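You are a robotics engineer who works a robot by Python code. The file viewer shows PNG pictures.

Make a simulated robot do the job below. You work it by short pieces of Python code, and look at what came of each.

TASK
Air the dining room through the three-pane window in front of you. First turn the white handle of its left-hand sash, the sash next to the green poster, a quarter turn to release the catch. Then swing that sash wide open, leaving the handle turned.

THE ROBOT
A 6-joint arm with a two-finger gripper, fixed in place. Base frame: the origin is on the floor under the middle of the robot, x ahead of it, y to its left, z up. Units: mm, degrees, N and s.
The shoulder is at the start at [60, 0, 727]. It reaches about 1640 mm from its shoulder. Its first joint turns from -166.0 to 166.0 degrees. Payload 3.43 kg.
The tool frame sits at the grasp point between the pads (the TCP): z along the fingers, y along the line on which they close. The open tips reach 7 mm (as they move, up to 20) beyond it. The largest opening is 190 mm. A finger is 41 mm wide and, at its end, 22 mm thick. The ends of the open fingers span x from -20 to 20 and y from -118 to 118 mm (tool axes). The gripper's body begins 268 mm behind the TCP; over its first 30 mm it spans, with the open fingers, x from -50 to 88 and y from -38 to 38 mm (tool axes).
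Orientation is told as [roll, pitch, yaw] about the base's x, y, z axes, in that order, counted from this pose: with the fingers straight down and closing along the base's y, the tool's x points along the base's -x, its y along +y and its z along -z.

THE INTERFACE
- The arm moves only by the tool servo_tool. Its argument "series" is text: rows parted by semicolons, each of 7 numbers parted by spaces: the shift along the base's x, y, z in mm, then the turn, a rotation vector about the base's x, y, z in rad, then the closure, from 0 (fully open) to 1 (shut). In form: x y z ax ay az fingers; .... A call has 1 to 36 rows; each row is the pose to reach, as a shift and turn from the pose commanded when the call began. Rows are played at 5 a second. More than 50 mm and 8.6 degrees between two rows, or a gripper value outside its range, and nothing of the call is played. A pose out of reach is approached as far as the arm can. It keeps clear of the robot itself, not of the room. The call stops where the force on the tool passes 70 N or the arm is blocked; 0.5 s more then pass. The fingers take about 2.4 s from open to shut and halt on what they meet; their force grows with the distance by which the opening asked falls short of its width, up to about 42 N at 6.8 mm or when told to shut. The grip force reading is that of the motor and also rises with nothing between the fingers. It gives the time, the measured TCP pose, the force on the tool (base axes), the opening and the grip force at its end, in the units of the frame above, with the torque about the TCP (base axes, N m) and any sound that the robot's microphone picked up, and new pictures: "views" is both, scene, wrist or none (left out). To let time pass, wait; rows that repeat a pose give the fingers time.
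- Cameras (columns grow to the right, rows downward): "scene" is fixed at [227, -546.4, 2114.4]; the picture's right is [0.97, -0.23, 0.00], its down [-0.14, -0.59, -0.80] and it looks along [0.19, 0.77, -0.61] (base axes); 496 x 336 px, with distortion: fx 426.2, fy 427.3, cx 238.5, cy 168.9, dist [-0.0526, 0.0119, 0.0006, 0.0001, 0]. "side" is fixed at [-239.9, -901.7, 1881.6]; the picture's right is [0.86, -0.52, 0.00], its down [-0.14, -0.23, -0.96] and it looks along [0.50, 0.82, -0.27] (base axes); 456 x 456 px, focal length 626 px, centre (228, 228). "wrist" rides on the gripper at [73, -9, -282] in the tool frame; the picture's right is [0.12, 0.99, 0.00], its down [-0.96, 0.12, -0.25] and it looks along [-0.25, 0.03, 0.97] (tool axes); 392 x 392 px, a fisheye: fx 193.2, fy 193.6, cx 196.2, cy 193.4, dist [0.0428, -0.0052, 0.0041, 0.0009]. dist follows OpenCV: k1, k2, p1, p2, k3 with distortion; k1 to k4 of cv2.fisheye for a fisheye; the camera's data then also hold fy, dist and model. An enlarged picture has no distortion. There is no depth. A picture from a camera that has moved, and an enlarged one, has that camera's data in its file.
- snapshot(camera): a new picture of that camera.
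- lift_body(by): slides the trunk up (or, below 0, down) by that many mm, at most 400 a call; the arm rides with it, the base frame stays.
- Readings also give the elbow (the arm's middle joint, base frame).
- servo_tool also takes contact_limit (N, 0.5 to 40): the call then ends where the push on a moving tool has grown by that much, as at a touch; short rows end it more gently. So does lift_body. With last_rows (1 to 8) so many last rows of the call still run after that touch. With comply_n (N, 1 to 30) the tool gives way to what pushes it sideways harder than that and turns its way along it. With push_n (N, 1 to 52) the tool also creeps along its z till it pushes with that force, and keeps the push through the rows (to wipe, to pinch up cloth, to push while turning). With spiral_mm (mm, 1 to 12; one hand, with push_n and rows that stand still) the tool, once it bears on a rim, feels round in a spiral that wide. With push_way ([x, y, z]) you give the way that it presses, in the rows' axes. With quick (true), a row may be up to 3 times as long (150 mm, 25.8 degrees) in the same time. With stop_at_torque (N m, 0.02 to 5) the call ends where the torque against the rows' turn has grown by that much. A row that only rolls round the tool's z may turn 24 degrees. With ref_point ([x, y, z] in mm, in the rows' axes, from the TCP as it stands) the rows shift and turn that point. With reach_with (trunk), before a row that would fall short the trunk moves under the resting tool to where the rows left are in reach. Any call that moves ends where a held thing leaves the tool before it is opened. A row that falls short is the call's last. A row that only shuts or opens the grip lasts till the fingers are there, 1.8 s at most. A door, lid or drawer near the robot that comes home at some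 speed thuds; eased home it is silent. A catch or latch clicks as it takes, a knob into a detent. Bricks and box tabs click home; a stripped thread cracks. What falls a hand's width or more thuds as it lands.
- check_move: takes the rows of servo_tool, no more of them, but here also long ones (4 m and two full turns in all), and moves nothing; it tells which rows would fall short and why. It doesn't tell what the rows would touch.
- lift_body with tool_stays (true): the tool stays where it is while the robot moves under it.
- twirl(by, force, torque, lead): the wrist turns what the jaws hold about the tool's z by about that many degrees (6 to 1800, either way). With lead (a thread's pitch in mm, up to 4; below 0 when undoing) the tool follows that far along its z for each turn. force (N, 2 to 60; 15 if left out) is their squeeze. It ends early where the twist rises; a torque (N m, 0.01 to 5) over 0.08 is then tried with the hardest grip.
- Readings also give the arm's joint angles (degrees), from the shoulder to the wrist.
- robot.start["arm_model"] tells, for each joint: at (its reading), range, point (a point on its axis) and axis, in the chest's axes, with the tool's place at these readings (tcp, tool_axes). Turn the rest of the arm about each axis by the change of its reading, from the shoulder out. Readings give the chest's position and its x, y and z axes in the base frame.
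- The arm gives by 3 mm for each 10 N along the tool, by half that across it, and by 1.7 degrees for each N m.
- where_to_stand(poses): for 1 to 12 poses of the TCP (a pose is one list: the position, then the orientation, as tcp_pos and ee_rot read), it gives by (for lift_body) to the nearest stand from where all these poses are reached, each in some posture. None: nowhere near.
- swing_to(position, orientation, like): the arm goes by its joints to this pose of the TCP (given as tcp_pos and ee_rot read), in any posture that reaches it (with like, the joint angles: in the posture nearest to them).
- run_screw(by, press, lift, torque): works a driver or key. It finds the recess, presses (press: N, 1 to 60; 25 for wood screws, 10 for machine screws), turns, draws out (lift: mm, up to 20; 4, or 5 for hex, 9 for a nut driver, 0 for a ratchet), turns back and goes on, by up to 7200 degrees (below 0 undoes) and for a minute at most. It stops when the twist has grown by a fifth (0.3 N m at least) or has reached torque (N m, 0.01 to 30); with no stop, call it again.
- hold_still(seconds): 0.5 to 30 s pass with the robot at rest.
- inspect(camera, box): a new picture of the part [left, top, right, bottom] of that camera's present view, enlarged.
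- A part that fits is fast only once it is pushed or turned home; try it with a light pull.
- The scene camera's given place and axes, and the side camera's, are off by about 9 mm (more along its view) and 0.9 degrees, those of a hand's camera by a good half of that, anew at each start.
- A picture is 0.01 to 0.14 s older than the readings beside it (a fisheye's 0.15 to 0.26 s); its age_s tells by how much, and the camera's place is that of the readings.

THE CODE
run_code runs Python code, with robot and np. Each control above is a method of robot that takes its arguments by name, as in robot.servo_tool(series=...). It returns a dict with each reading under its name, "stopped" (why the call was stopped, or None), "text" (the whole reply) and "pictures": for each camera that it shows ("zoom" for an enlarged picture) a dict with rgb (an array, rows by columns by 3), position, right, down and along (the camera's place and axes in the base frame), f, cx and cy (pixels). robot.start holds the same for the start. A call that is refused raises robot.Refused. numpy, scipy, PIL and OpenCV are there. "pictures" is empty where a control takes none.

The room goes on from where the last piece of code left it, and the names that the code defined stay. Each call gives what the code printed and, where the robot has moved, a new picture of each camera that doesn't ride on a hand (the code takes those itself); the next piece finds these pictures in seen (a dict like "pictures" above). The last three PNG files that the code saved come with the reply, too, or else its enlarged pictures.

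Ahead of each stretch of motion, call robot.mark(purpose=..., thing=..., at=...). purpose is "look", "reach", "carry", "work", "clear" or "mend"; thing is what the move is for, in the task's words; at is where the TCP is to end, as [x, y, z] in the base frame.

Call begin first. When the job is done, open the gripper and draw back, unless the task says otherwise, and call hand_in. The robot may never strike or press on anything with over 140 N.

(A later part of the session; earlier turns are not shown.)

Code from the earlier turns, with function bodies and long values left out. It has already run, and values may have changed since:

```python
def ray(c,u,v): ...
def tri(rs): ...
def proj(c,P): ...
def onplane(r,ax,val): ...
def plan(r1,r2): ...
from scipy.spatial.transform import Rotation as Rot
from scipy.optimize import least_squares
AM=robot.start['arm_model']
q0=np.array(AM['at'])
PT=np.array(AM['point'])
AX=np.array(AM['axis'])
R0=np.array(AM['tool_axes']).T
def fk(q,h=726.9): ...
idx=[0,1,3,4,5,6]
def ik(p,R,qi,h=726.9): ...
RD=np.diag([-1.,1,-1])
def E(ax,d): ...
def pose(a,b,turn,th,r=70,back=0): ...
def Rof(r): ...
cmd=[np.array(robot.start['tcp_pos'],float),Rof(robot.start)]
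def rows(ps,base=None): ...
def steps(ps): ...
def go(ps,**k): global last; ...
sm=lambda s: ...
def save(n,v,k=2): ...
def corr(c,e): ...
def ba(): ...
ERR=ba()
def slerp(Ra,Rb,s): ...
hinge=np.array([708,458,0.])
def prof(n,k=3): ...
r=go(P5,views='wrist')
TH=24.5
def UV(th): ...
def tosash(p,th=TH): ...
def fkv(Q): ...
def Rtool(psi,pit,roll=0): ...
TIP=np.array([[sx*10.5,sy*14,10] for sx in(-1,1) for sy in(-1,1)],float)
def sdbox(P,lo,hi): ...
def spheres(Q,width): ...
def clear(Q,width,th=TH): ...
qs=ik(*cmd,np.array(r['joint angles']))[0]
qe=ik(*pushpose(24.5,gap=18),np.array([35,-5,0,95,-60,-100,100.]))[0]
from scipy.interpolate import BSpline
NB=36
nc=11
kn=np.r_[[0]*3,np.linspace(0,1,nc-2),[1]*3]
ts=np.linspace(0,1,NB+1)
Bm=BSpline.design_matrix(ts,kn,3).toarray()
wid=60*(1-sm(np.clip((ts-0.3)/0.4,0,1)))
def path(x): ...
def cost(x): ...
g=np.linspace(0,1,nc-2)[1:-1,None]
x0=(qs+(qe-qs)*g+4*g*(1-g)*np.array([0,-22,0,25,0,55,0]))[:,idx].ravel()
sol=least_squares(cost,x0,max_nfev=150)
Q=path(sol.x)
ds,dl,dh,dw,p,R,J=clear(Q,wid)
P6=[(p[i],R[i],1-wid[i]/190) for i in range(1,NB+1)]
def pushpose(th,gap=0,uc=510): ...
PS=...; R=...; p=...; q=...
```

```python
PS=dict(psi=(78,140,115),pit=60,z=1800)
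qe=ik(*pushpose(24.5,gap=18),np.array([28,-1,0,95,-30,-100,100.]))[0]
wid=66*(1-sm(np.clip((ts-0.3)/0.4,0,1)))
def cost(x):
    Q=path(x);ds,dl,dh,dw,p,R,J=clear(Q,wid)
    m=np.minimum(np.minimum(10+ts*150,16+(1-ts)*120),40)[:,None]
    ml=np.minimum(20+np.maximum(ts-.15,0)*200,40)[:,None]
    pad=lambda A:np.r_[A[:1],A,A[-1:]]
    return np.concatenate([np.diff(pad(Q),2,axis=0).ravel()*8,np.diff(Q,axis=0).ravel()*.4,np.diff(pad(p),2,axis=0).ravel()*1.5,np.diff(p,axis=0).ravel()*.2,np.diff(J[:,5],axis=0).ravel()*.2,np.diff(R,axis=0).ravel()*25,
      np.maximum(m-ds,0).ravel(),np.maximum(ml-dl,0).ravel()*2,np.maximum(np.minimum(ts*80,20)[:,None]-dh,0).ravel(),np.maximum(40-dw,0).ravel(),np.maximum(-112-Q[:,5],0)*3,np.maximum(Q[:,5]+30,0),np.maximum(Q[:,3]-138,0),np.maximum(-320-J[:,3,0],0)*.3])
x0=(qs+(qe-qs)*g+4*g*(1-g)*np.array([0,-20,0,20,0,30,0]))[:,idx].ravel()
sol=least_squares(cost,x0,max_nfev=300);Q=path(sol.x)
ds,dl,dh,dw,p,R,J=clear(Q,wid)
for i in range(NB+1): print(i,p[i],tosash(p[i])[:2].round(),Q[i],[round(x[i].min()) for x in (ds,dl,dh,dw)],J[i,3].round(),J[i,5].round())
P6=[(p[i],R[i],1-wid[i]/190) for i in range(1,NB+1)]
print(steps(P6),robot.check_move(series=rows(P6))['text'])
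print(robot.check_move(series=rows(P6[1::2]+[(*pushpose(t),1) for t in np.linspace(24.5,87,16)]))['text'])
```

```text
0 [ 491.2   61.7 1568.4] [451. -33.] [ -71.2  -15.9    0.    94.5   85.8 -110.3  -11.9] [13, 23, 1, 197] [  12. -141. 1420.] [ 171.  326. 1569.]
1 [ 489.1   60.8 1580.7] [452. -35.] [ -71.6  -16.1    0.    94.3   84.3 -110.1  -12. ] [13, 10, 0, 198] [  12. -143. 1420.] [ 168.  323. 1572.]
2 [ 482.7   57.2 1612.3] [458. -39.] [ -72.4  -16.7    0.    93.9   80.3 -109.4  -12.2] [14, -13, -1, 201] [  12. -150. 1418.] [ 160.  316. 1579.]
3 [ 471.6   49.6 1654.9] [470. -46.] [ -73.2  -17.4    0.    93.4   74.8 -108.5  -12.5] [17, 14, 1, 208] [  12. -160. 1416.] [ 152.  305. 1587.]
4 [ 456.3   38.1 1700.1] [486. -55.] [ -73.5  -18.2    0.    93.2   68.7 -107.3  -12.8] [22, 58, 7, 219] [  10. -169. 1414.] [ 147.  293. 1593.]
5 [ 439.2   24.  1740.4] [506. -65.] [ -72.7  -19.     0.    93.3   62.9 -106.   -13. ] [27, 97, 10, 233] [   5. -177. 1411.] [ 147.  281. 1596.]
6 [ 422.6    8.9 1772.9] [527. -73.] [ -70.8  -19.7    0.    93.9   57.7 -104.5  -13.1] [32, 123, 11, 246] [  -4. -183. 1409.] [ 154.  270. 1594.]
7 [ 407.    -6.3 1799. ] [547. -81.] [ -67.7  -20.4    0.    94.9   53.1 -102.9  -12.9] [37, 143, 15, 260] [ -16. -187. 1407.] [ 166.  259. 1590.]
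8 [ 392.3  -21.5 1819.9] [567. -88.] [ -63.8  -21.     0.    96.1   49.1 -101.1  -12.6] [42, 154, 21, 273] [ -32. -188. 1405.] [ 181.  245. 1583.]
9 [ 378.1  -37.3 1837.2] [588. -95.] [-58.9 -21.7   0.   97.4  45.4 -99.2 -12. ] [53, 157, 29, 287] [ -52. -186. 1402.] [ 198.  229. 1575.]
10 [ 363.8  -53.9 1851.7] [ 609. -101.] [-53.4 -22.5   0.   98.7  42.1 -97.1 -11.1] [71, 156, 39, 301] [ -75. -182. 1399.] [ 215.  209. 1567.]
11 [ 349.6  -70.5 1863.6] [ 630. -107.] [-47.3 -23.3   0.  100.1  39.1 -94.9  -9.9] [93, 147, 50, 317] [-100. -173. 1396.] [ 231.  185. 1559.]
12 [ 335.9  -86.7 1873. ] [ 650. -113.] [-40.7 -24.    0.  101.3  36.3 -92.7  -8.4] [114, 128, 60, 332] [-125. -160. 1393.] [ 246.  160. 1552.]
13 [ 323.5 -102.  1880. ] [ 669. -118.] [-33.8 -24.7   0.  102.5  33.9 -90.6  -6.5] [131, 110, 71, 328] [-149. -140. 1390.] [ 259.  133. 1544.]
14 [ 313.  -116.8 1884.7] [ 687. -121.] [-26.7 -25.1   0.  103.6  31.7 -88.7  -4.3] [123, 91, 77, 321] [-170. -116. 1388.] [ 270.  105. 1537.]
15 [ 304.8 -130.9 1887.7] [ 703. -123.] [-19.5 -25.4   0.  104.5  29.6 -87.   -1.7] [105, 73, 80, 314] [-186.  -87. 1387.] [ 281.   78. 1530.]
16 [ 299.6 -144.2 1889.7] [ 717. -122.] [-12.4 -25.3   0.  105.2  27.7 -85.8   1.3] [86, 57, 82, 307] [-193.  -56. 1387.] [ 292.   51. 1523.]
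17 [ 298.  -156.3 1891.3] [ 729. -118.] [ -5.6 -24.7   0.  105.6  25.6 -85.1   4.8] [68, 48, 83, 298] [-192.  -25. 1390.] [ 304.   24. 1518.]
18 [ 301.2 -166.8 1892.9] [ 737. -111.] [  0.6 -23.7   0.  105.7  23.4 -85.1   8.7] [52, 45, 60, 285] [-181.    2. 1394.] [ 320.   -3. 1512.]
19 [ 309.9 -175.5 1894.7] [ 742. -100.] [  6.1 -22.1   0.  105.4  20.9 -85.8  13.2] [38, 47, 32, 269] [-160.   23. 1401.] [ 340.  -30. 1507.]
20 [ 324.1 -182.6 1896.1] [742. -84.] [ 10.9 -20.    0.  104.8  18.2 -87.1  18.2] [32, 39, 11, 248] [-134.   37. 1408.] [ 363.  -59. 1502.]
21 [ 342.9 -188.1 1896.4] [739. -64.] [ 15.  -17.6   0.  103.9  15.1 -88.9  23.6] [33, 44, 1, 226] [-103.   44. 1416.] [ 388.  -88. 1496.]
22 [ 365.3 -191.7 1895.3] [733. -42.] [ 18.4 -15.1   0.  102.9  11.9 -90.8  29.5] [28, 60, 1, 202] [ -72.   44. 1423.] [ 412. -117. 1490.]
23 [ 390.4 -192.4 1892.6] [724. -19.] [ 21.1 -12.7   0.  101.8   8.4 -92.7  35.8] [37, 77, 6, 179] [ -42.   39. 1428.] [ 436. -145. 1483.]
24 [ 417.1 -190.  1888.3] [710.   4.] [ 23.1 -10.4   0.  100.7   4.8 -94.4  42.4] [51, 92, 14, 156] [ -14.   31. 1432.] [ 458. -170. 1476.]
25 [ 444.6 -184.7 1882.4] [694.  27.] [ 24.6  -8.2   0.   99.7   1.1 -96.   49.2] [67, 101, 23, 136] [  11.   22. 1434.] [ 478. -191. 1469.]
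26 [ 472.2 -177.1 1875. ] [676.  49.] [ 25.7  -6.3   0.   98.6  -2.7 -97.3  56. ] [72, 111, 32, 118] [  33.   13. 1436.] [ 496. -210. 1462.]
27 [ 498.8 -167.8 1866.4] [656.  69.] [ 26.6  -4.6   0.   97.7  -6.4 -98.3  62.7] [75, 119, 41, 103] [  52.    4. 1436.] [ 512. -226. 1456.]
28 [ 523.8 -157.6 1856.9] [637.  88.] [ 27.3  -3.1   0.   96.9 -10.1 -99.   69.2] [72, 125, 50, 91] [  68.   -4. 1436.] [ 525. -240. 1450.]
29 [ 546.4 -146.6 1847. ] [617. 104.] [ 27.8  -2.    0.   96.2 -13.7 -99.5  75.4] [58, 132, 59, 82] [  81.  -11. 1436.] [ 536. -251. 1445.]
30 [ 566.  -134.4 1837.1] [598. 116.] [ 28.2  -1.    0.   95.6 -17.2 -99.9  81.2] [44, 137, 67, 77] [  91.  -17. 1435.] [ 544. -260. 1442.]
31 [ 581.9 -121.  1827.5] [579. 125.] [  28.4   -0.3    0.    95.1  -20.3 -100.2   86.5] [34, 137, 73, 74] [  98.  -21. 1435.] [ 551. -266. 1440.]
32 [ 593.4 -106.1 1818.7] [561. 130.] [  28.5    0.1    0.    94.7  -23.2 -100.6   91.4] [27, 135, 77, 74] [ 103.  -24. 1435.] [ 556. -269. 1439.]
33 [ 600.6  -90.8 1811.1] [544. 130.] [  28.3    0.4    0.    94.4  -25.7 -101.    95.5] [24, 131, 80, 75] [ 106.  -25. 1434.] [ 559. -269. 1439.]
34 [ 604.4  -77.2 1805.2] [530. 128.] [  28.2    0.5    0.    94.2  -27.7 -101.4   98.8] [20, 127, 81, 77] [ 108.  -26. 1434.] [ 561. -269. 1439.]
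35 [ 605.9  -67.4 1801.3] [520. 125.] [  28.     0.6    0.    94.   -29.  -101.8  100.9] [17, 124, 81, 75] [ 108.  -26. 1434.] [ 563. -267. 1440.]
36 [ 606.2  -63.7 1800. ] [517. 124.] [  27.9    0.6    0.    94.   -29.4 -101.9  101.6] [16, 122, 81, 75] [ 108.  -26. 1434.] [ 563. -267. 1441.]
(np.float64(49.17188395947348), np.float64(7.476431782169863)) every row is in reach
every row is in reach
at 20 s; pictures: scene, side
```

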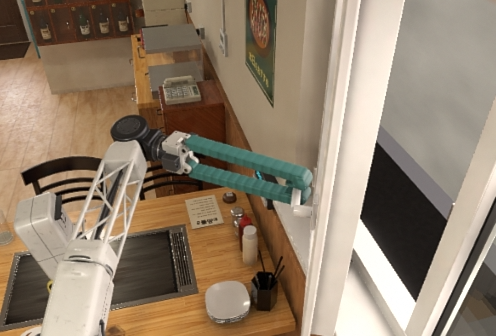

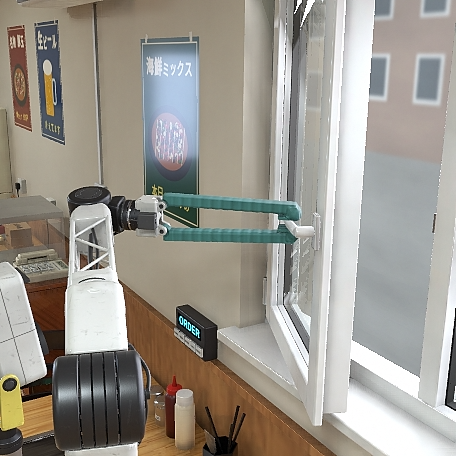

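```python
from scipy.interpolate import CubicSpline,PchipInterpolator
u_,v_=UV(TH)
via=np.array([tosash(cmd[0]),(461,-62,1568.4),(484,-92,1571),(555,-98,1630),(622,-42,1712),(630,50,1770),(580,118,1795),tosash(pushpose(24.5,gap=18)[0])])
tv=np.array([0,.125,.2,.36,.53,.7,.85,1])
sp=CubicSpline(tv,via[:,:2],bc_type='clamped')(ts);zz=PchipInterpolator(tv,via[:,2])(ts)
ref=hinge+sp[:,:1]*u_+sp[:,1:]*v_;ref[:,2]=zz
wid=60*(1-sm(np.clip((ts-0.3)/0.4,0,1)))
def cost(x):
    Q=path(x);ds,dl,dh,dw,p,R,J=clear(Q,wid)
    m=np.minimum(np.minimum(10+ts*150,16+(1-ts)*120),40)[:,None]
    ml=np.minimum(17+np.maximum(ts-.2,0)*200,40)[:,None]
    pad=lambda A:np.r_[A[:1],A,A[-1:]]
    return np.concatenate([np.diff(pad(Q),2,axis=0).ravel()*10,np.diff(Q,axis=0).ravel()*.6,((p-ref)*np.where(ts<.22,2,.3)[:,None]).ravel(),np.diff(J[:,5],axis=0).ravel()*.3,np.diff(R,axis=0).ravel()*50,
      np.maximum(m-ds,0).ravel(),np.maximum(ml-dl,0).ravel()*2,np.maximum(np.minimum(ts*80,20)[:,None]-dh,0).ravel(),np.maximum(40-dw,0).ravel(),np.maximum(-112.5-Q[:,5],0)*4,np.maximum(Q[:,5]+30,0),np.maximum(Q[:,3]-138,0),np.maximum(-320-J[:,3,0],0)*.3])
x0=(qs+(qe-qs)*g+4*g*(1-g)*np.array([0,-22,0,30,0,30,0]))[:,idx].ravel()
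sol=least_squares(cost,x0,max_nfev=300);Q=path(sol.x)
ds,dl,dh,dw,p,R,J=clear(Q,wid)
for i in range(NB+1): print(i,p[i],tosash(p[i])[:2].round(),Q[i],[round(x[i].min()) for x in (ds,dl,dh,dw)],J[i,3].round(),J[i,5].round())
P6=[(p[i],R[i],1-wid[i]/190) for i in range(1,NB+1)]
print(steps(P6),robot.check_move(series=rows(P6))['text'])
print(robot.check_move(series=rows(P6[1::2]+[(*pushpose(t),1) for t in np.linspace(24.5,87,16)]))['text'])
```

```text
0 [ 491.2   61.7 1568.4] [451. -33.] [ -71.2  -15.9    0.    94.5   85.8 -110.3  -11.9] [13, 20, 1, 197] [  12. -141. 1420.] [ 171.  326. 1569.]
1 [ 489.7   62.  1568. ] [451. -34.] [ -71.4  -16.2    0.    95.7   84.9 -110.3  -11.4] [13, 20, 1, 198] [  12. -144. 1420.] [ 169.  326. 1560.]
2 [ 485.5   62.5 1567.2] [452. -38.] [ -72.   -16.8    0.    98.8   82.4 -110.5   -9.8] [15, 20, -1, 200] [  11. -151. 1418.] [ 166.  325. 1536.]
3 [ 478.4   62.9 1566.4] [455. -45.] [ -72.6  -17.7    0.   103.4   78.6 -110.8   -7.3] [18, 19, -1, 205] [   9. -162. 1416.] [ 161.  322. 1501.]
4 [ 468.    63.4 1565.9] [459. -55.] [ -73.   -18.8    0.   108.9   74.  -111.2   -3.9] [24, 18, 0, 211] [   7. -175. 1412.] [ 156.  315. 1459.]
5 [ 454.4   63.2 1565.5] [464. -67.] [ -73.   -19.9    0.   114.7   68.7 -111.9    0.3] [31, 15, 4, 221] [   3. -188. 1408.] [ 153.  304. 1413.]
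6 [ 438.    62.2 1565.5] [472. -82.] [ -72.4  -21.1    0.   120.4   63.1 -112.6    5.2] [42, 12, 7, 233] [  -3. -201. 1404.] [ 151.  289. 1369.]
7 [ 420.1   60.2 1566.1] [481. -97.] [ -71.1  -22.2    0.   125.5   57.4 -113.3   10.8] [54, 12, 6, 247] [ -12. -211. 1400.] [ 153.  271. 1328.]
8 [ 402.2   57.3 1568.1] [ 491. -112.] [ -68.7  -23.2    0.   129.9   51.7 -113.7   17. ] [66, 17, 8, 261] [ -25. -219. 1396.] [ 158.  251. 1294.]
9 [ 386.2   52.7 1573.1] [ 502. -125.] [ -65.3  -24.1    0.   133.2   46.1 -113.5   23.8] [77, 25, 16, 274] [ -42. -223. 1392.] [ 166.  231. 1270.]
10 [ 373.6   45.9 1582.8] [ 514. -133.] [ -60.6  -24.7    0.   135.1   41.  -112.8   31.1] [83, 31, 25, 285] [ -64. -220. 1390.] [ 180.  213. 1256.]
11 [ 364.6   37.  1596.6] [ 525. -138.] [ -54.9  -25.2    0.   135.8   36.2 -111.5   38.9] [86, 34, 36, 293] [ -88. -211. 1388.] [ 197.  195. 1251.]
12 [ 358.7   26.  1612.6] [ 538. -139.] [ -48.4  -25.5    0.   135.8   31.9 -110.    47. ] [86, 39, 47, 299] [-114. -196. 1386.] [ 216.  176. 1253.]
13 [ 355.9   12.7 1629.1] [ 551. -136.] [ -41.2  -25.6    0.   135.3   28.1 -108.2   55.3] [84, 45, 59, 303] [-137. -173. 1386.] [ 237.  155. 1258.]
14 [ 355.9   -3.2 1643.6] [ 566. -129.] [ -33.7  -25.5    0.   134.6   24.8 -106.5   63.7] [79, 48, 71, 305] [-158. -145. 1386.] [ 258.  132. 1264.]
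15 [ 358.4  -21.4 1655.7] [ 581. -119.] [ -25.9  -25.2    0.   133.8   21.9 -105.    72.1] [73, 44, 75, 305] [-173. -113. 1387.] [ 278.  106. 1269.]
16 [ 362.5  -41.  1666.7] [ 597. -107.] [ -18.1  -24.7    0.   132.9   19.3 -103.7   80.3] [70, 44, 80, 304] [-180.  -79. 1390.] [ 297.   78. 1274.]
17 [ 368.1  -60.7 1677.6] [613. -94.] [ -10.5  -23.9    0.   131.8   16.7 -102.8   88.3] [68, 38, 83, 301] [-179.  -44. 1393.] [ 315.   47. 1280.]
18 [ 375.6  -79.  1689.1] [627. -80.] [  -3.2  -22.6    0.   130.4   13.8 -102.2   95.9] [66, 39, 69, 297] [-168.  -13. 1398.] [ 334.   15. 1287.]
19 [ 385.6  -94.8 1701.5] [637. -64.] [   3.6  -21.     0.   128.6   10.6 -102.2  102.9] [55, 40, 38, 289] [-148.   13. 1405.] [ 353.  -18. 1295.]
20 [ 398.4 -108.5 1714. ] [644. -47.] [   9.7  -19.     0.   126.4    7.  -102.6  109.2] [40, 51, 15, 272] [-123.   31. 1412.] [ 373.  -54. 1303.]
21 [ 413.3 -120.8 1725.9] [649. -28.] [  15.3  -16.8    0.   124.     3.4 -103.2  114.6] [30, 64, 3, 254] [ -94.   42. 1418.] [ 392.  -91. 1313.]
22 [ 429.6 -131.6 1737.1] [652.  -9.] [  20.   -14.6    0.   121.3   -0.4 -103.8  118.9] [34, 77, 0, 237] [ -65.   45. 1424.] [ 409. -127. 1323.]
23 [ 446.3 -140.  1747.6] [653.  10.] [  23.8  -12.5    0.   118.4   -4.  -104.3  121.9] [24, 86, 2, 221] [ -38.   43. 1428.] [ 425. -161. 1334.]
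24 [ 463.  -145.4 1757.6] [651.  27.] [  26.8  -10.5    0.   115.4   -7.5 -104.7  123.6] [27, 89, 8, 206] [ -14.   37. 1431.] [ 439. -192. 1346.]
25 [ 480.1 -148.  1766.7] [646.  44.] [  29.    -8.7    0.   112.4  -10.7 -104.8  124.1] [36, 92, 16, 192] [   7.   29. 1434.] [ 452. -218. 1359.]
26 [ 497.8 -147.9 1774.3] [639.  60.] [  30.5   -7.     0.   109.5  -13.7 -104.7  123.6] [44, 96, 25, 177] [  26.   20. 1435.] [ 466. -239. 1371.]
27 [ 516.3 -145.8 1780.3] [629.  76.] [  31.4   -5.5    0.   106.8  -16.4 -104.5  122.3] [53, 102, 35, 161] [  43.   10. 1436.] [ 479. -256. 1382.]
28 [ 535.7 -142.  1784.4] [617.  92.] [  31.8   -4.1    0.   104.3  -18.8 -104.   120.3] [57, 108, 44, 146] [  58.    1. 1436.] [ 494. -269. 1391.]
29 [ 554.9 -136.2 1787.1] [604. 107.] [  31.7   -2.8    0.   102.2  -21.  -103.4  117.8] [52, 115, 54, 130] [  71.   -7. 1436.] [ 508. -277. 1400.]
30 [ 572.4 -128.  1789.2] [589. 120.] [  31.3   -1.7    0.   100.2  -22.9 -102.9  114.9] [42, 121, 62, 115] [  83.  -14. 1436.] [ 521. -281. 1407.]
31 [ 587.  -117.3 1791. ] [574. 128.] [  30.7   -0.8    0.    98.5  -24.6 -102.3  111.8] [34, 126, 70, 101] [  92.  -19. 1435.] [ 534. -282. 1414.]
32 [ 597.4 -104.1 1793.2] [557. 132.] [  30.    -0.2    0.    97.   -26.1 -102.   108.8] [28, 128, 75, 90] [  99.  -23. 1435.] [ 545. -280. 1421.]
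33 [ 603.3  -89.9 1795.5] [542. 132.] [  29.3    0.2    0.    95.8  -27.4 -101.8  106.1] [24, 129, 79, 83] [ 104.  -25. 1434.] [ 553. -276. 1428.]
34 [ 605.8  -76.8 1797.7] [529. 129.] [  28.6    0.5    0.    94.8  -28.5 -101.8  103.8] [20, 128, 80, 78] [ 107.  -26. 1434.] [ 559. -272. 1434.]
35 [ 606.3  -67.4 1799.4] [520. 125.] [  28.1    0.6    0.    94.2  -29.2 -101.9  102.2] [17, 124, 81, 76] [ 108.  -26. 1434.] [ 562. -268. 1439.]
36 [ 606.2  -63.7 1800. ] [517. 124.] [  27.9    0.6    0.    94.   -29.4 -101.9  101.6] [16, 122, 81, 75] [ 108.  -26. 1434.] [ 563. -267. 1441.]
(np.float64(23.20230702804243), np.float64(7.7559822030574725)) every row is in reach
every row is in reach
at 20 s; pictures: scene, side
```

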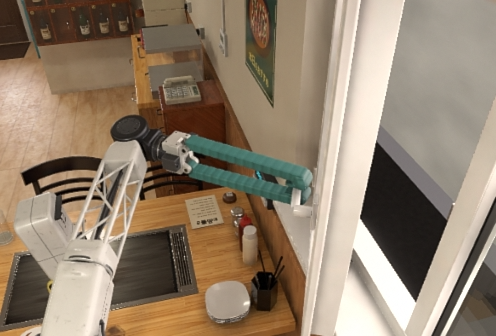

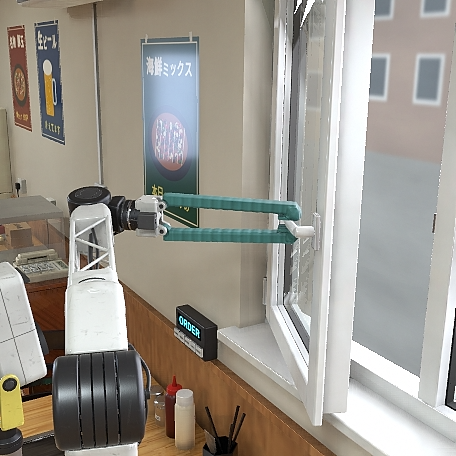

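```python
robot.mark(purpose='clear',thing='white handle of the left-hand sash',at=cmd[0].round().tolist())
r=go([(cmd[0].copy(),cmd[1].copy(),1-68/190)],views='wrist')
B1=robot.inspect(camera='wrist',box=[145,142,245,242])['pictures']['zoom']
B2=robot.inspect(camera='side',box=[250,170,370,290])['pictures']['zoom']
```

```text
time: 21.1
tcp_pos: [489.8, 63.1, 1568.4]
ee_rot: [90.1, 0.1, -129.5]
wrist_force: [0.1, -0.2, -0.6]
mean force: [0.15, 0.07, 0.32]
wrist_torque: [0.0, 0.0, 0.02]
gripper_width: 67.6
grasp_force: 0.1
joint angles: [-71.4, -16.0, 0.0, 94.7, 85.6, -110.3, -12.0]
elbow: [13.1, -140.9, 1420.7]
joints allow a turn about the tool's z of: [180.0, -160.0]
trunk travel left (down, up): [-102.0, 138.0]
chest position: [-0.9, -0.3, 726.9]
chest axes: [[1.0, 0.0, 0.0], [0.0, 1.0, -0.0001], [0.0, 0.0001, 1.0]]
at 21 s; pictures: scene, side, 053_zoom.png, 054_zoom.png
```

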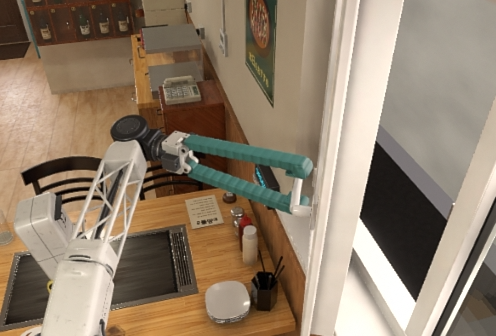

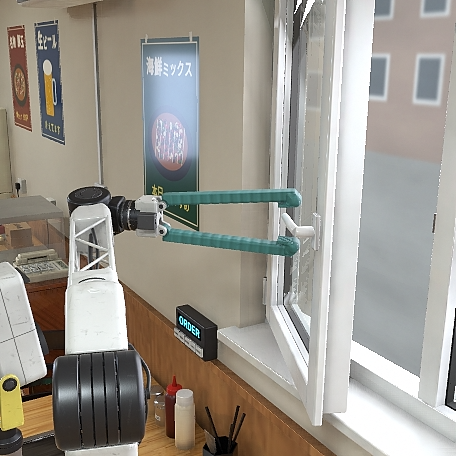

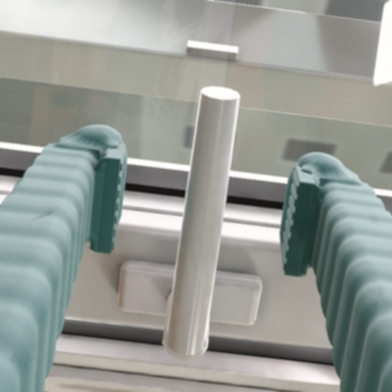

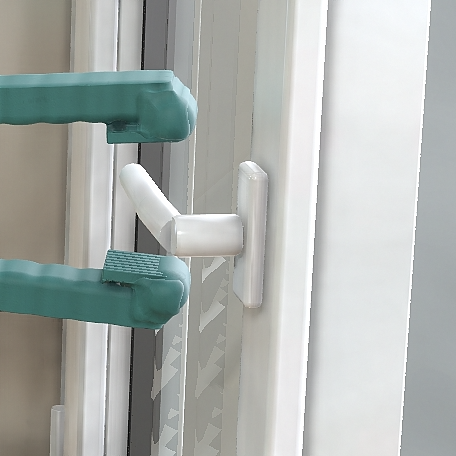

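```python
wid=68-64*sm(np.clip((ts-0.3)/0.3,0,1))
P6=[(p[i],R[i],1-wid[i]/190) for i in range(1,NB+1)]
P6=[(a,b,g if (1-g)*190>14 else 1-4/190) for a,b,g in P6]
robot.mark(purpose='reach',thing='back of the left-hand sash frame',at=P6[-1][0].round().tolist())
r=go(P6,views='wrist')
save('w',r['pictures']['wrist'])
B1=robot.inspect(camera='wrist',box=[135,132,255,252])['pictures']['zoom'];save('b1',B1)
B2=robot.inspect(camera='side',box=[300,50,420,170])['pictures']['zoom'];save('b2',B2,1)
```

```text
time: 29.2
tcp_pos: [606.2, -65.0, 1798.3]
ee_rot: [180.0, -29.9, -101.7]
wrist_force: [-0.6, 0.1, 0.4]
wrist_torque: [-0.01, 0.02, -0.02]
gripper_width: 5.1
grasp_force: 0.0
joint angles: [28.0, 0.6, 0.0, 94.1, -29.4, -102.0, 101.9]
elbow: [108.6, -24.7, 1433.8]
joints allow a turn about the tool's z of: [70.0, -270.0]
trunk travel left (down, up): [-102.0, 138.0]
chest position: [-0.9, -0.3, 726.9]
chest axes: [[1.0, 0.0, 0.0], [0.0, 1.0, 0.0], [0.0, 0.0, 1.0]]
at 29 s; pictures: scene, side, w.png, b1.png, b2.png
```

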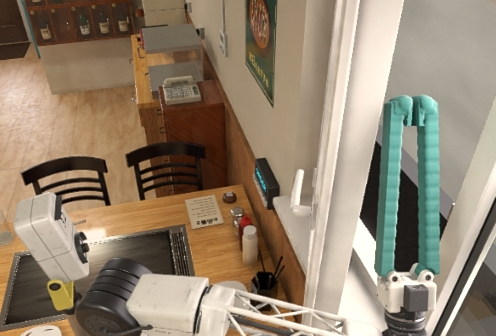

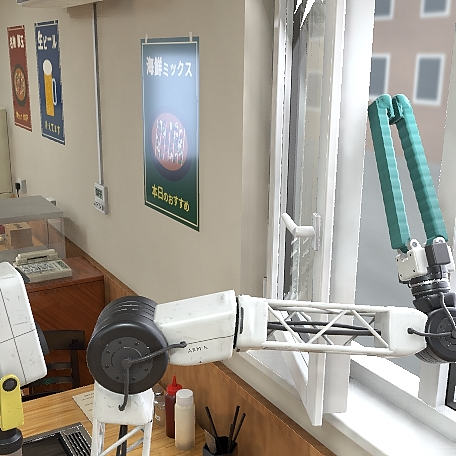

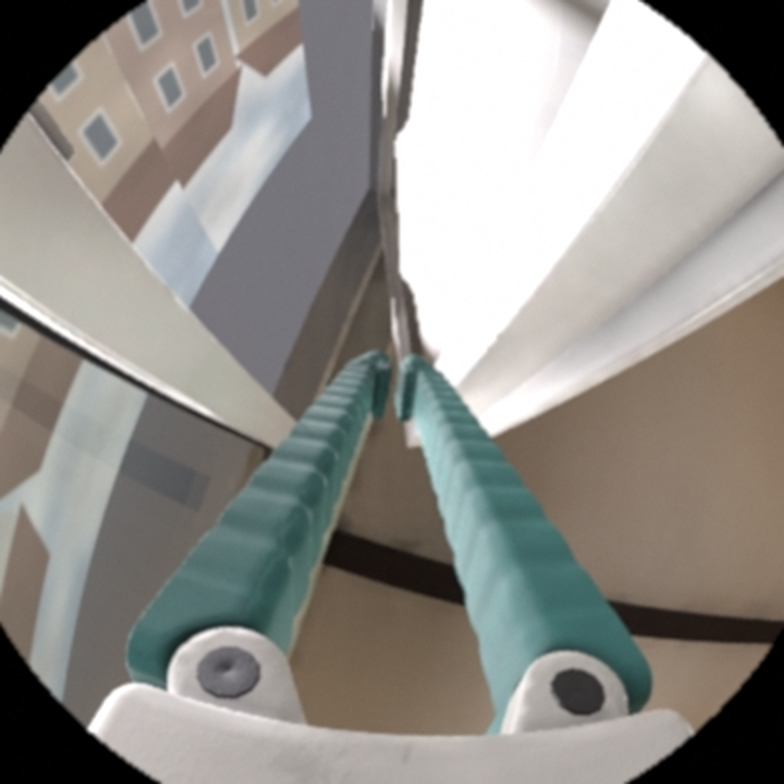

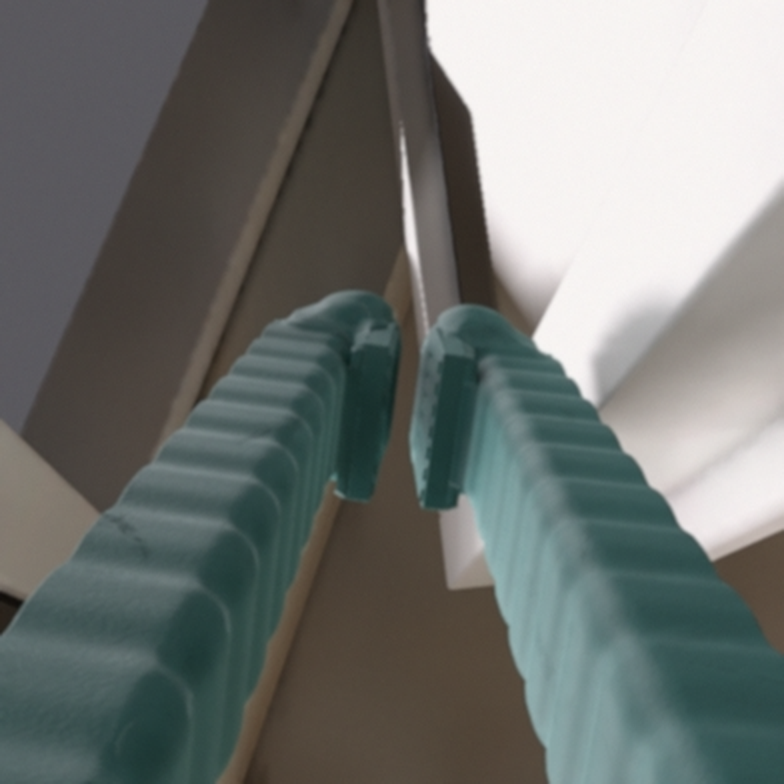

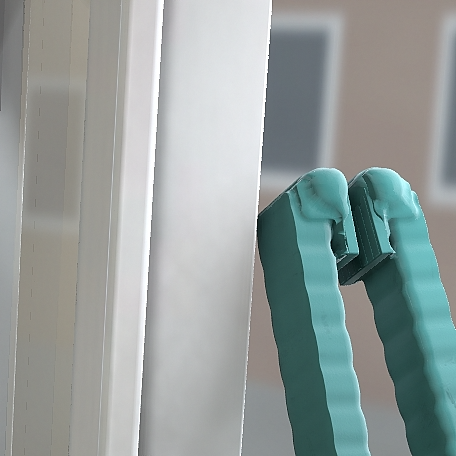

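```python
c1,c2=corr(B1,ERR[0]),corr(B2,ERR[1])
P=plan(ray(c1,700/2,287/2),ray(c2,261,150));print(P,tosash(P[0]))
def hitv(rr,v0):
    o,d=rr;return tosash(o+d*(v0-(o-hinge)@v_)/(d@v_))
v0=tosash(P[0])[1]
print('inner edge',hitv(ray(c1,555/2,297/2),v0),'shadow',hitv(ray(c1,650/2,305/2),v0))
pc,Rc=np.array(r['tcp_pos']),Rof(r)
for o in [(20,30,10),(-20,30,10),(20,33,8),(-20,-30,10),(0,0,0)]: print(o,proj(c2,pc+Rc@o),tosash(pc+Rc@o))
TIP=np.array([[sx*12,sy*23,4] for sx in(-1,1) for sy in(-1,1)]+[[sx*10.5,sy*15,10] for sx in(-1,1) for sy in(-1,1)],float)
q=np.array(r['joint angles'])
for th in np.linspace(24.5,87,12):
    p_,R_=pushpose(th,uc=511);q,e=ik(p_,R_,q);print(round(th),p_,q)
```

```text
(array([ 561.6,  -56. , 1702.5]), array([ 561.6,  -56. , 1830.5])) [ 528.4   79.9 1702.5]
inner edge [ 489.2   79.9 1812. ] shadow [ 521.    79.9 1731.8]
(20, 30, 10) [[259.2 218.5]] [ 503.    90.1 1797. ]
(-20, 30, 10) [[301.7 180.7]] [ 536.8   97.7 1816.9]
(20, 33, 8) [[254.6 222.4]] [ 504.6   87.3 1795.3]
(-20, -30, 10) [[411.5 179.7]] [ 523.5  156.2 1816.9]
(0, 0, 0) [[339.1 218.5]] [ 518.1  124.3 1798.3]
24 [ 598.4  -57.7 1800. ] [  27.8   -0.2    0.    94.8  -29.5 -101.9  101.4]
30 [ 550.7  -41.4 1800. ] [  27.1   -1.3    0.    96.1  -28.1 -106.7  110.3]
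36 [ 504.6  -18.3 1800. ] [  25.4   -3.2    0.    98.   -26.5 -110.1  117.2]
42 [ 459.8    9.1 1800. ] [  22.8   -5.6    0.   100.3  -25.2 -112.3  122.1]
47 [ 416.6   40.1 1800. ] [  19.4   -8.3    0.   102.9  -24.3 -113.3  125. ]
53 [ 374.2   73.2 1800. ] [  15.5  -11.4    0.   105.5  -23.9 -113.3  126.1]
59 [ 328.2  104.8 1800. ] [  11.5  -14.9    0.   108.2  -24.  -112.3  125.7]
64 [ 285.   138.1 1800. ] [   6.6  -18.4    0.   110.6  -24.7 -110.1  123.3]
70 [ 251.9  178.8 1800. ] [  -0.6  -21.1    0.   112.4  -26.3 -106.3  117.4]
76 [ 226.3  223.6 1800. ] [  -9.6  -23.2    0.   113.5  -28.3 -100.9  108.8]
81 [ 205.9  271.5 1800. ] [-20.1 -24.5   0.  114.2 -29.7 -94.1  97.8]
87 [ 190.2  321.6 1800. ] [-31.5 -25.    0.  114.5 -29.9 -86.3  84.6]
at 29 s; pictures: none, as the robot has not moved
```

```python
ths=np.linspace(23,88,40)
off=np.array([tosash(pushpose(t,uc=509)[0],t)[:2] for t in ths])
cu=np.polyfit(ths,off[:,0],4);cv=np.polyfit(ths,off[:,1],3)
def push2(th,gap=0):
    u,v=UV(th);p=hinge+u*np.polyval(cu,th)+v*(np.polyval(cv,th)+gap);p[2]=1800
    return p,pushpose(th)[1]
vel=np.r_[[.2,.3,.35,.35,.45,.6,.8,1.0,1.2],[1.35]*20,[1.25,1.1,.95,.8,.65,.55,.45]]
tt=23.5+np.cumsum(vel)
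d0=cmd[0]-push2(23.5)[0];dR=Rot.from_matrix(cmd[1]@push2(23.5)[1].T).as_rotvec()
P7=[]
for i,t in enumerate(tt):
    w=max(0,1-(i+1)/4);p_,R_=push2(t);P7.append((p_+d0*w,Rot.from_rotvec(dR*w).as_matrix()@R_,1-4/190))
print(d0,tt[-1],steps(P7));ck=robot.check_move(series=rows(P7))['text'];print(ck)
if ck.startswith('every'):
    robot.mark(purpose='work',thing='left-hand sash',at=P7[-1][0].round().tolist())
    r=go(P7,views='wrist')
    save('w',r['pictures']['wrist'])
```

```text
[-2.5 -3.3 -0. ] 61.500000000000014 (np.float64(12.73436591709952), np.float64(2.3822380799999743))
every row is in reach
time: 36.9
tcp_pos: [309.1, 121.6, 1799.5]
ee_rot: [179.9, -29.8, -59.4]
wrist_force: [-0.7, -0.4, 0.3]
wrist_torque: [-0.02, -0.01, 0.0]
gripper_width: 5.1
grasp_force: 0.1
joint angles: [8.9, -16.5, 0.0, 109.6, -24.3, -111.2, 124.3]
elbow: [-97.2, 23.4, 1420.2]
joints allow a turn about the tool's z of: [40.0, -290.0]
trunk travel left (down, up): [-102.0, 138.0]
chest position: [-0.9, -0.3, 726.9]
chest axes: [[1.0, 0.0, 0.0], [0.0, 1.0, -0.0001], [0.0, 0.0001, 1.0]]
at 37 s; pictures: scene, side, w.png
```

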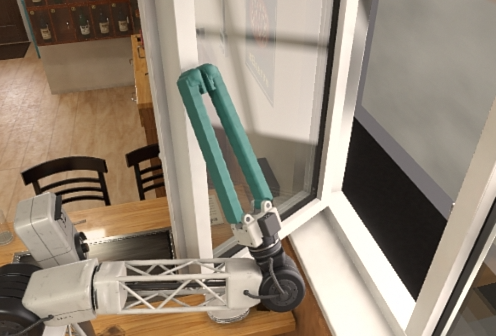

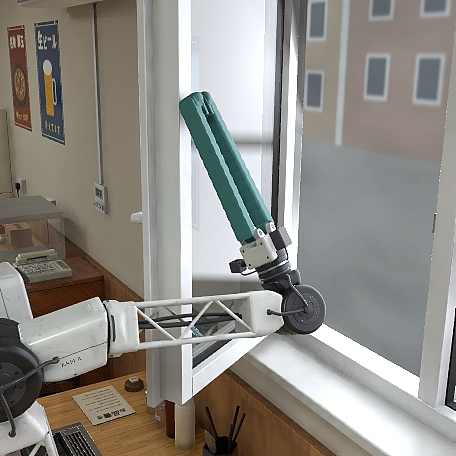

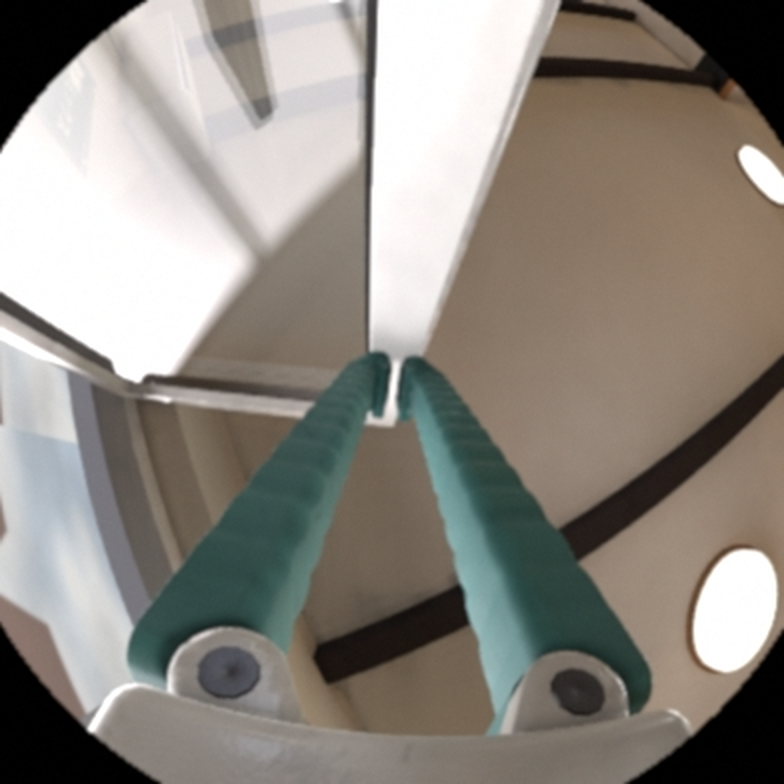

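```python
P8=[(*push2(61.5+(86-61.5)*s),1-4/190) for s in np.linspace(0,1,25)[1:]]
print(steps(P8));ck=robot.check_move(series=rows(P8))['text'];print(ck)
if ck.startswith('every'):
    robot.mark(purpose='work',thing='left-hand sash',at=P8[-1][0].round().tolist())
    r=go(P8,views='wrist',contact_limit=12)
    save('w',r['pictures']['wrist'])
```

```text
(np.float64(9.762948178552392), np.float64(0.7479849999999777))
every row is in reach
time: 45.0
tcp_pos: [206.3, 265.3, 1799.3]
ee_rot: [-179.7, -29.6, -61.3]
wrist_force: [-0.1, -4.5, 0.9]
wrist_torque: [0.01, -0.02, -0.02]
gripper_width: 4.5
grasp_force: 0.0
joint angles: [-19.3, -24.6, 0.0, 114.6, -29.1, -94.8, 98.2]
elbow: [-178.3, -83.0, 1388.4]
joints allow a turn about the tool's z of: [70.0, -270.0]
trunk travel left (down, up): [-102.0, 138.0]
chest position: [-0.9, -0.5, 726.9]
chest axes: [[1.0, 0.0002, 0.0], [-0.0002, 1.0, 0.0003], [0.0, -0.0003, 1.0]]
stopped in row 20: the force on the tool changed by as much as was asked; the commanded pose now lies on the row's line, as far along as the tool got
at 45 s; pictures: scene, side, w.png
```

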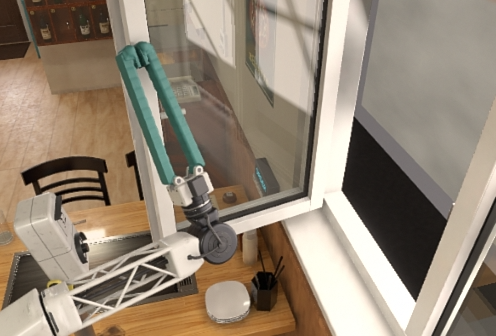

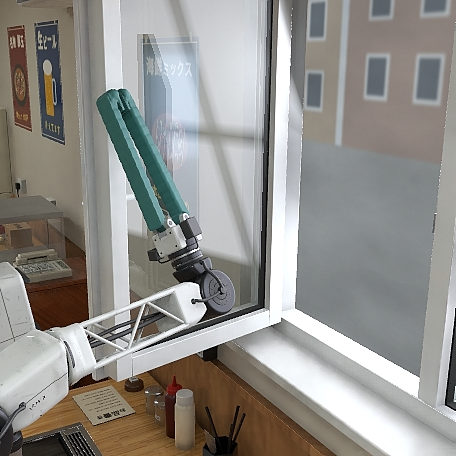

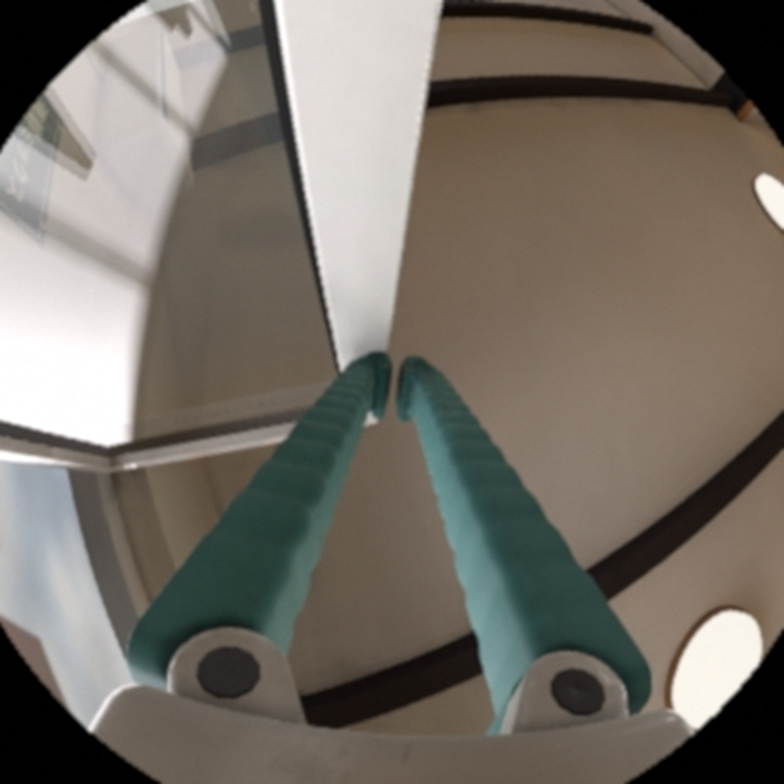

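```python
pa,Ra=cmd[0].copy(),cmd[1].copy()
P9=[]
n=14
for i in range(1,n+1):
    s=sm(i/n);w=4 if i<4 else 4+186*min(1,(i-3)/11)
    P9.append((pa+np.array([75,-150,-25])*s,Ra,1-w/190))
q=np.array(r['joint angles'])
for p_,R_,g_ in P9:
    q,e=ik(p_,R_,q);c=clear(q[None],np.array([190*(1-g_)]),80.5);print(p_,q,round(e,1),[round(x.min()) for x in c[:4]])
ck=robot.check_move(series=rows(P9))['text'];print(ck)
if ck.startswith('every'):
    robot.mark(purpose='clear',thing='left-hand sash',at=P9[-1][0].round().tolist())
    r=go(P9,views='wrist')
    save('w',r['pictures']['wrist'])
    D2=robot.inspect(camera='side',box=[60,160,300,400])['pictures']['zoom'];save('d2',D2)
    D3=robot.inspect(camera='scene',box=[100,30,280,160])['pictures']['zoom'];save('d3',D3)
```

```text
[ 207.4  263.1 1798.9] [-18.8 -24.5   0.  114.5 -29.2 -95.1  98.6] 0.0 [0, 144, 79, 339]
[ 210.5  257.  1797.9] [-17.3 -24.5   0.  114.6 -29.1 -96.   99.9] 0.0 [7, 151, 80, 336]
[ 215.2  247.6 1796.3] [-15.1 -24.3   0.  114.7 -28.9 -97.3 101.7] 0.0 [17, 162, 82, 332]
[ 221.2  235.6 1794.3] [-12.3 -24.1   0.  114.8 -28.6 -99.  104. ] 0.0 [27, 175, 85, 325]
[ 228.2  221.6 1792. ] [  -9.1  -23.7    0.   114.9  -28.2 -100.8  106.7] 0.0 [39, 190, 83, 318]
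[ 235.8  206.3 1789.5] [  -5.7  -23.3    0.   114.9  -27.7 -102.9  109.5] 0.0 [52, 207, 80, 311]
[ 243.8  190.3 1786.8] [  -2.3  -22.7    0.   114.9  -27.1 -104.9  112.3] 0.0 [66, 225, 66, 303]
[ 251.8  174.3 1784.1] [   0.9  -22.1    0.   114.8  -26.5 -106.8  115. ] 0.0 [81, 243, 52, 295]
[ 259.4  159.  1781.6] [   3.8  -21.4    0.   114.7  -25.9 -108.6  117.5] 0.0 [94, 260, 39, 287]
[ 266.4  145.  1779.3] [   6.3  -20.7    0.   114.6  -25.3 -110.2  119.6] 0.0 [106, 273, 28, 280]
[ 272.4  133.  1777.3] [   8.3  -20.1    0.   114.4  -24.9 -111.5  121.4] 0.0 [116, 284, 20, 274]
[ 277.1  123.6 1775.7] [   9.8  -19.6    0.   114.3  -24.5 -112.5  122.7] 0.0 [123, 293, 14, 270]
[ 280.2  117.5 1774.7] [  10.8  -19.2    0.   114.2  -24.2 -113.1  123.6] 0.0 [127, 299, 11, 266]
[ 281.3  115.3 1774.3] [  11.2  -19.1    0.   114.2  -24.2 -113.3  123.9] 0.0 [126, 302, 10, 265]
every row is in reach
time: 48.1
tcp_pos: [279.2, 115.6, 1774.8]
ee_rot: [179.7, -29.8, -61.0]
wrist_force: [0.0, -0.2, 0.5]
wrist_torque: [0.07, -0.01, 0.03]
gripper_width: 189.5
grasp_force: 0.1
joint angles: [11.6, -19.4, 0.0, 114.2, -24.4, -113.2, 124.5]
elbow: [-123.7, 37.4, 1409.2]
joints allow a turn about the tool's z of: [40.0, -290.0]
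trunk travel left (down, up): [-102.0, 138.0]
chest position: [-0.9, -0.3, 726.9]
chest axes: [[1.0, 0.0, 0.0], [0.0, 1.0, 0.0], [0.0, 0.0, 1.0]]
at 48 s; pictures: scene, side, w.png, d2.png, d3.png
```

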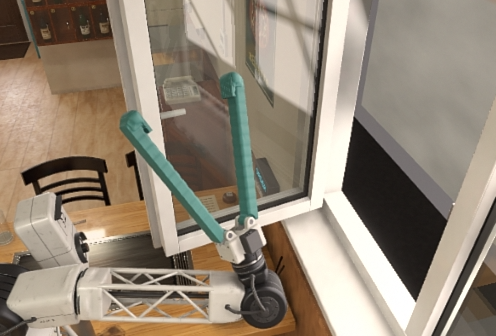

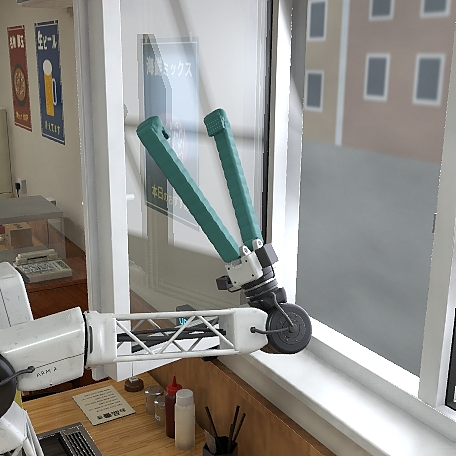

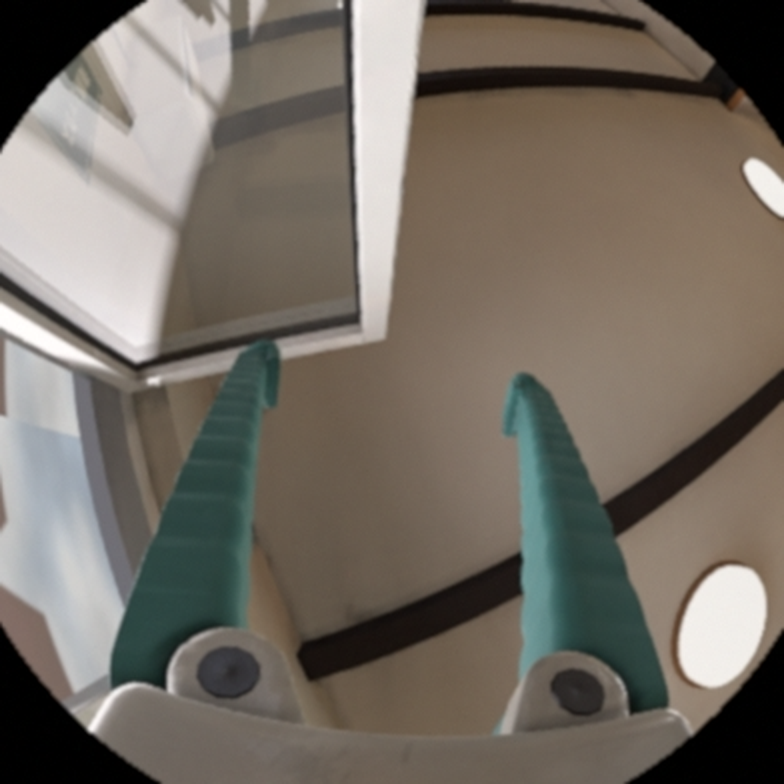

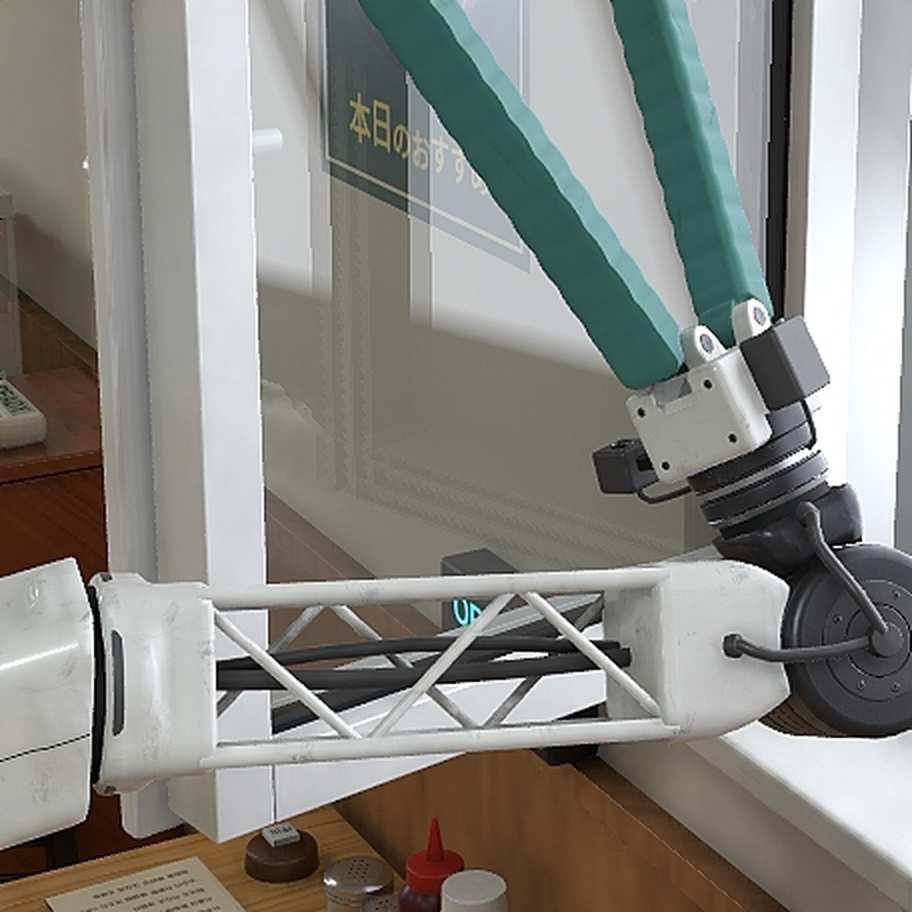

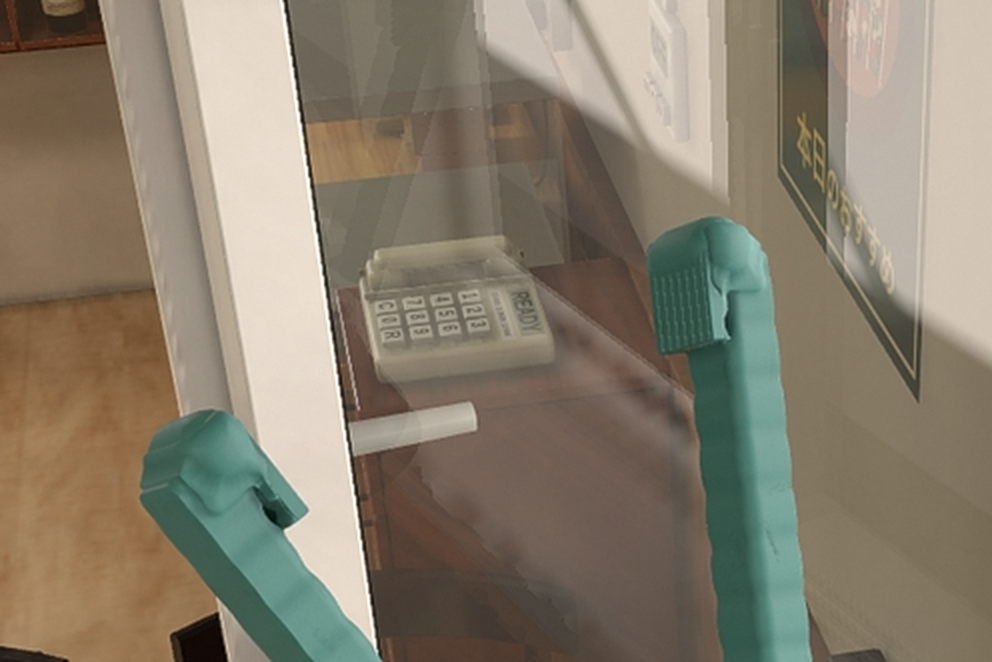

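```python
c2,c3=corr(D2,ERR[1]),corr(D3,ERR[2])
t=tri([ray(c2,280/2,139/2),ray(c3,474/2,416/2)]);print('lever tip',t)
P=onplane(ray(c2,218/2,841/2),2,1186);d=P-hinge
print('sash angle',np.degrees(np.arctan2(-d[0],-d[1])+np.arctan2(80,528)),np.hypot(*d[:2]))
E3=robot.inspect(camera='scene',box=[100,30,280,160])
```

```text
lever tip (array([ 304.9,  421. , 1569.5]), [0.3, 0.3])
sash angle 80.39467869181536 533.4483386420844
at 48 s; pictures: 071_zoom.png
```

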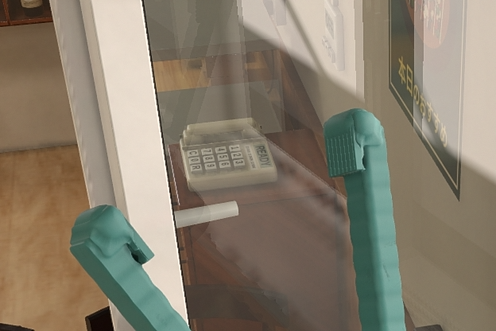

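Request:
hand_in()

```text
Handed in.
```

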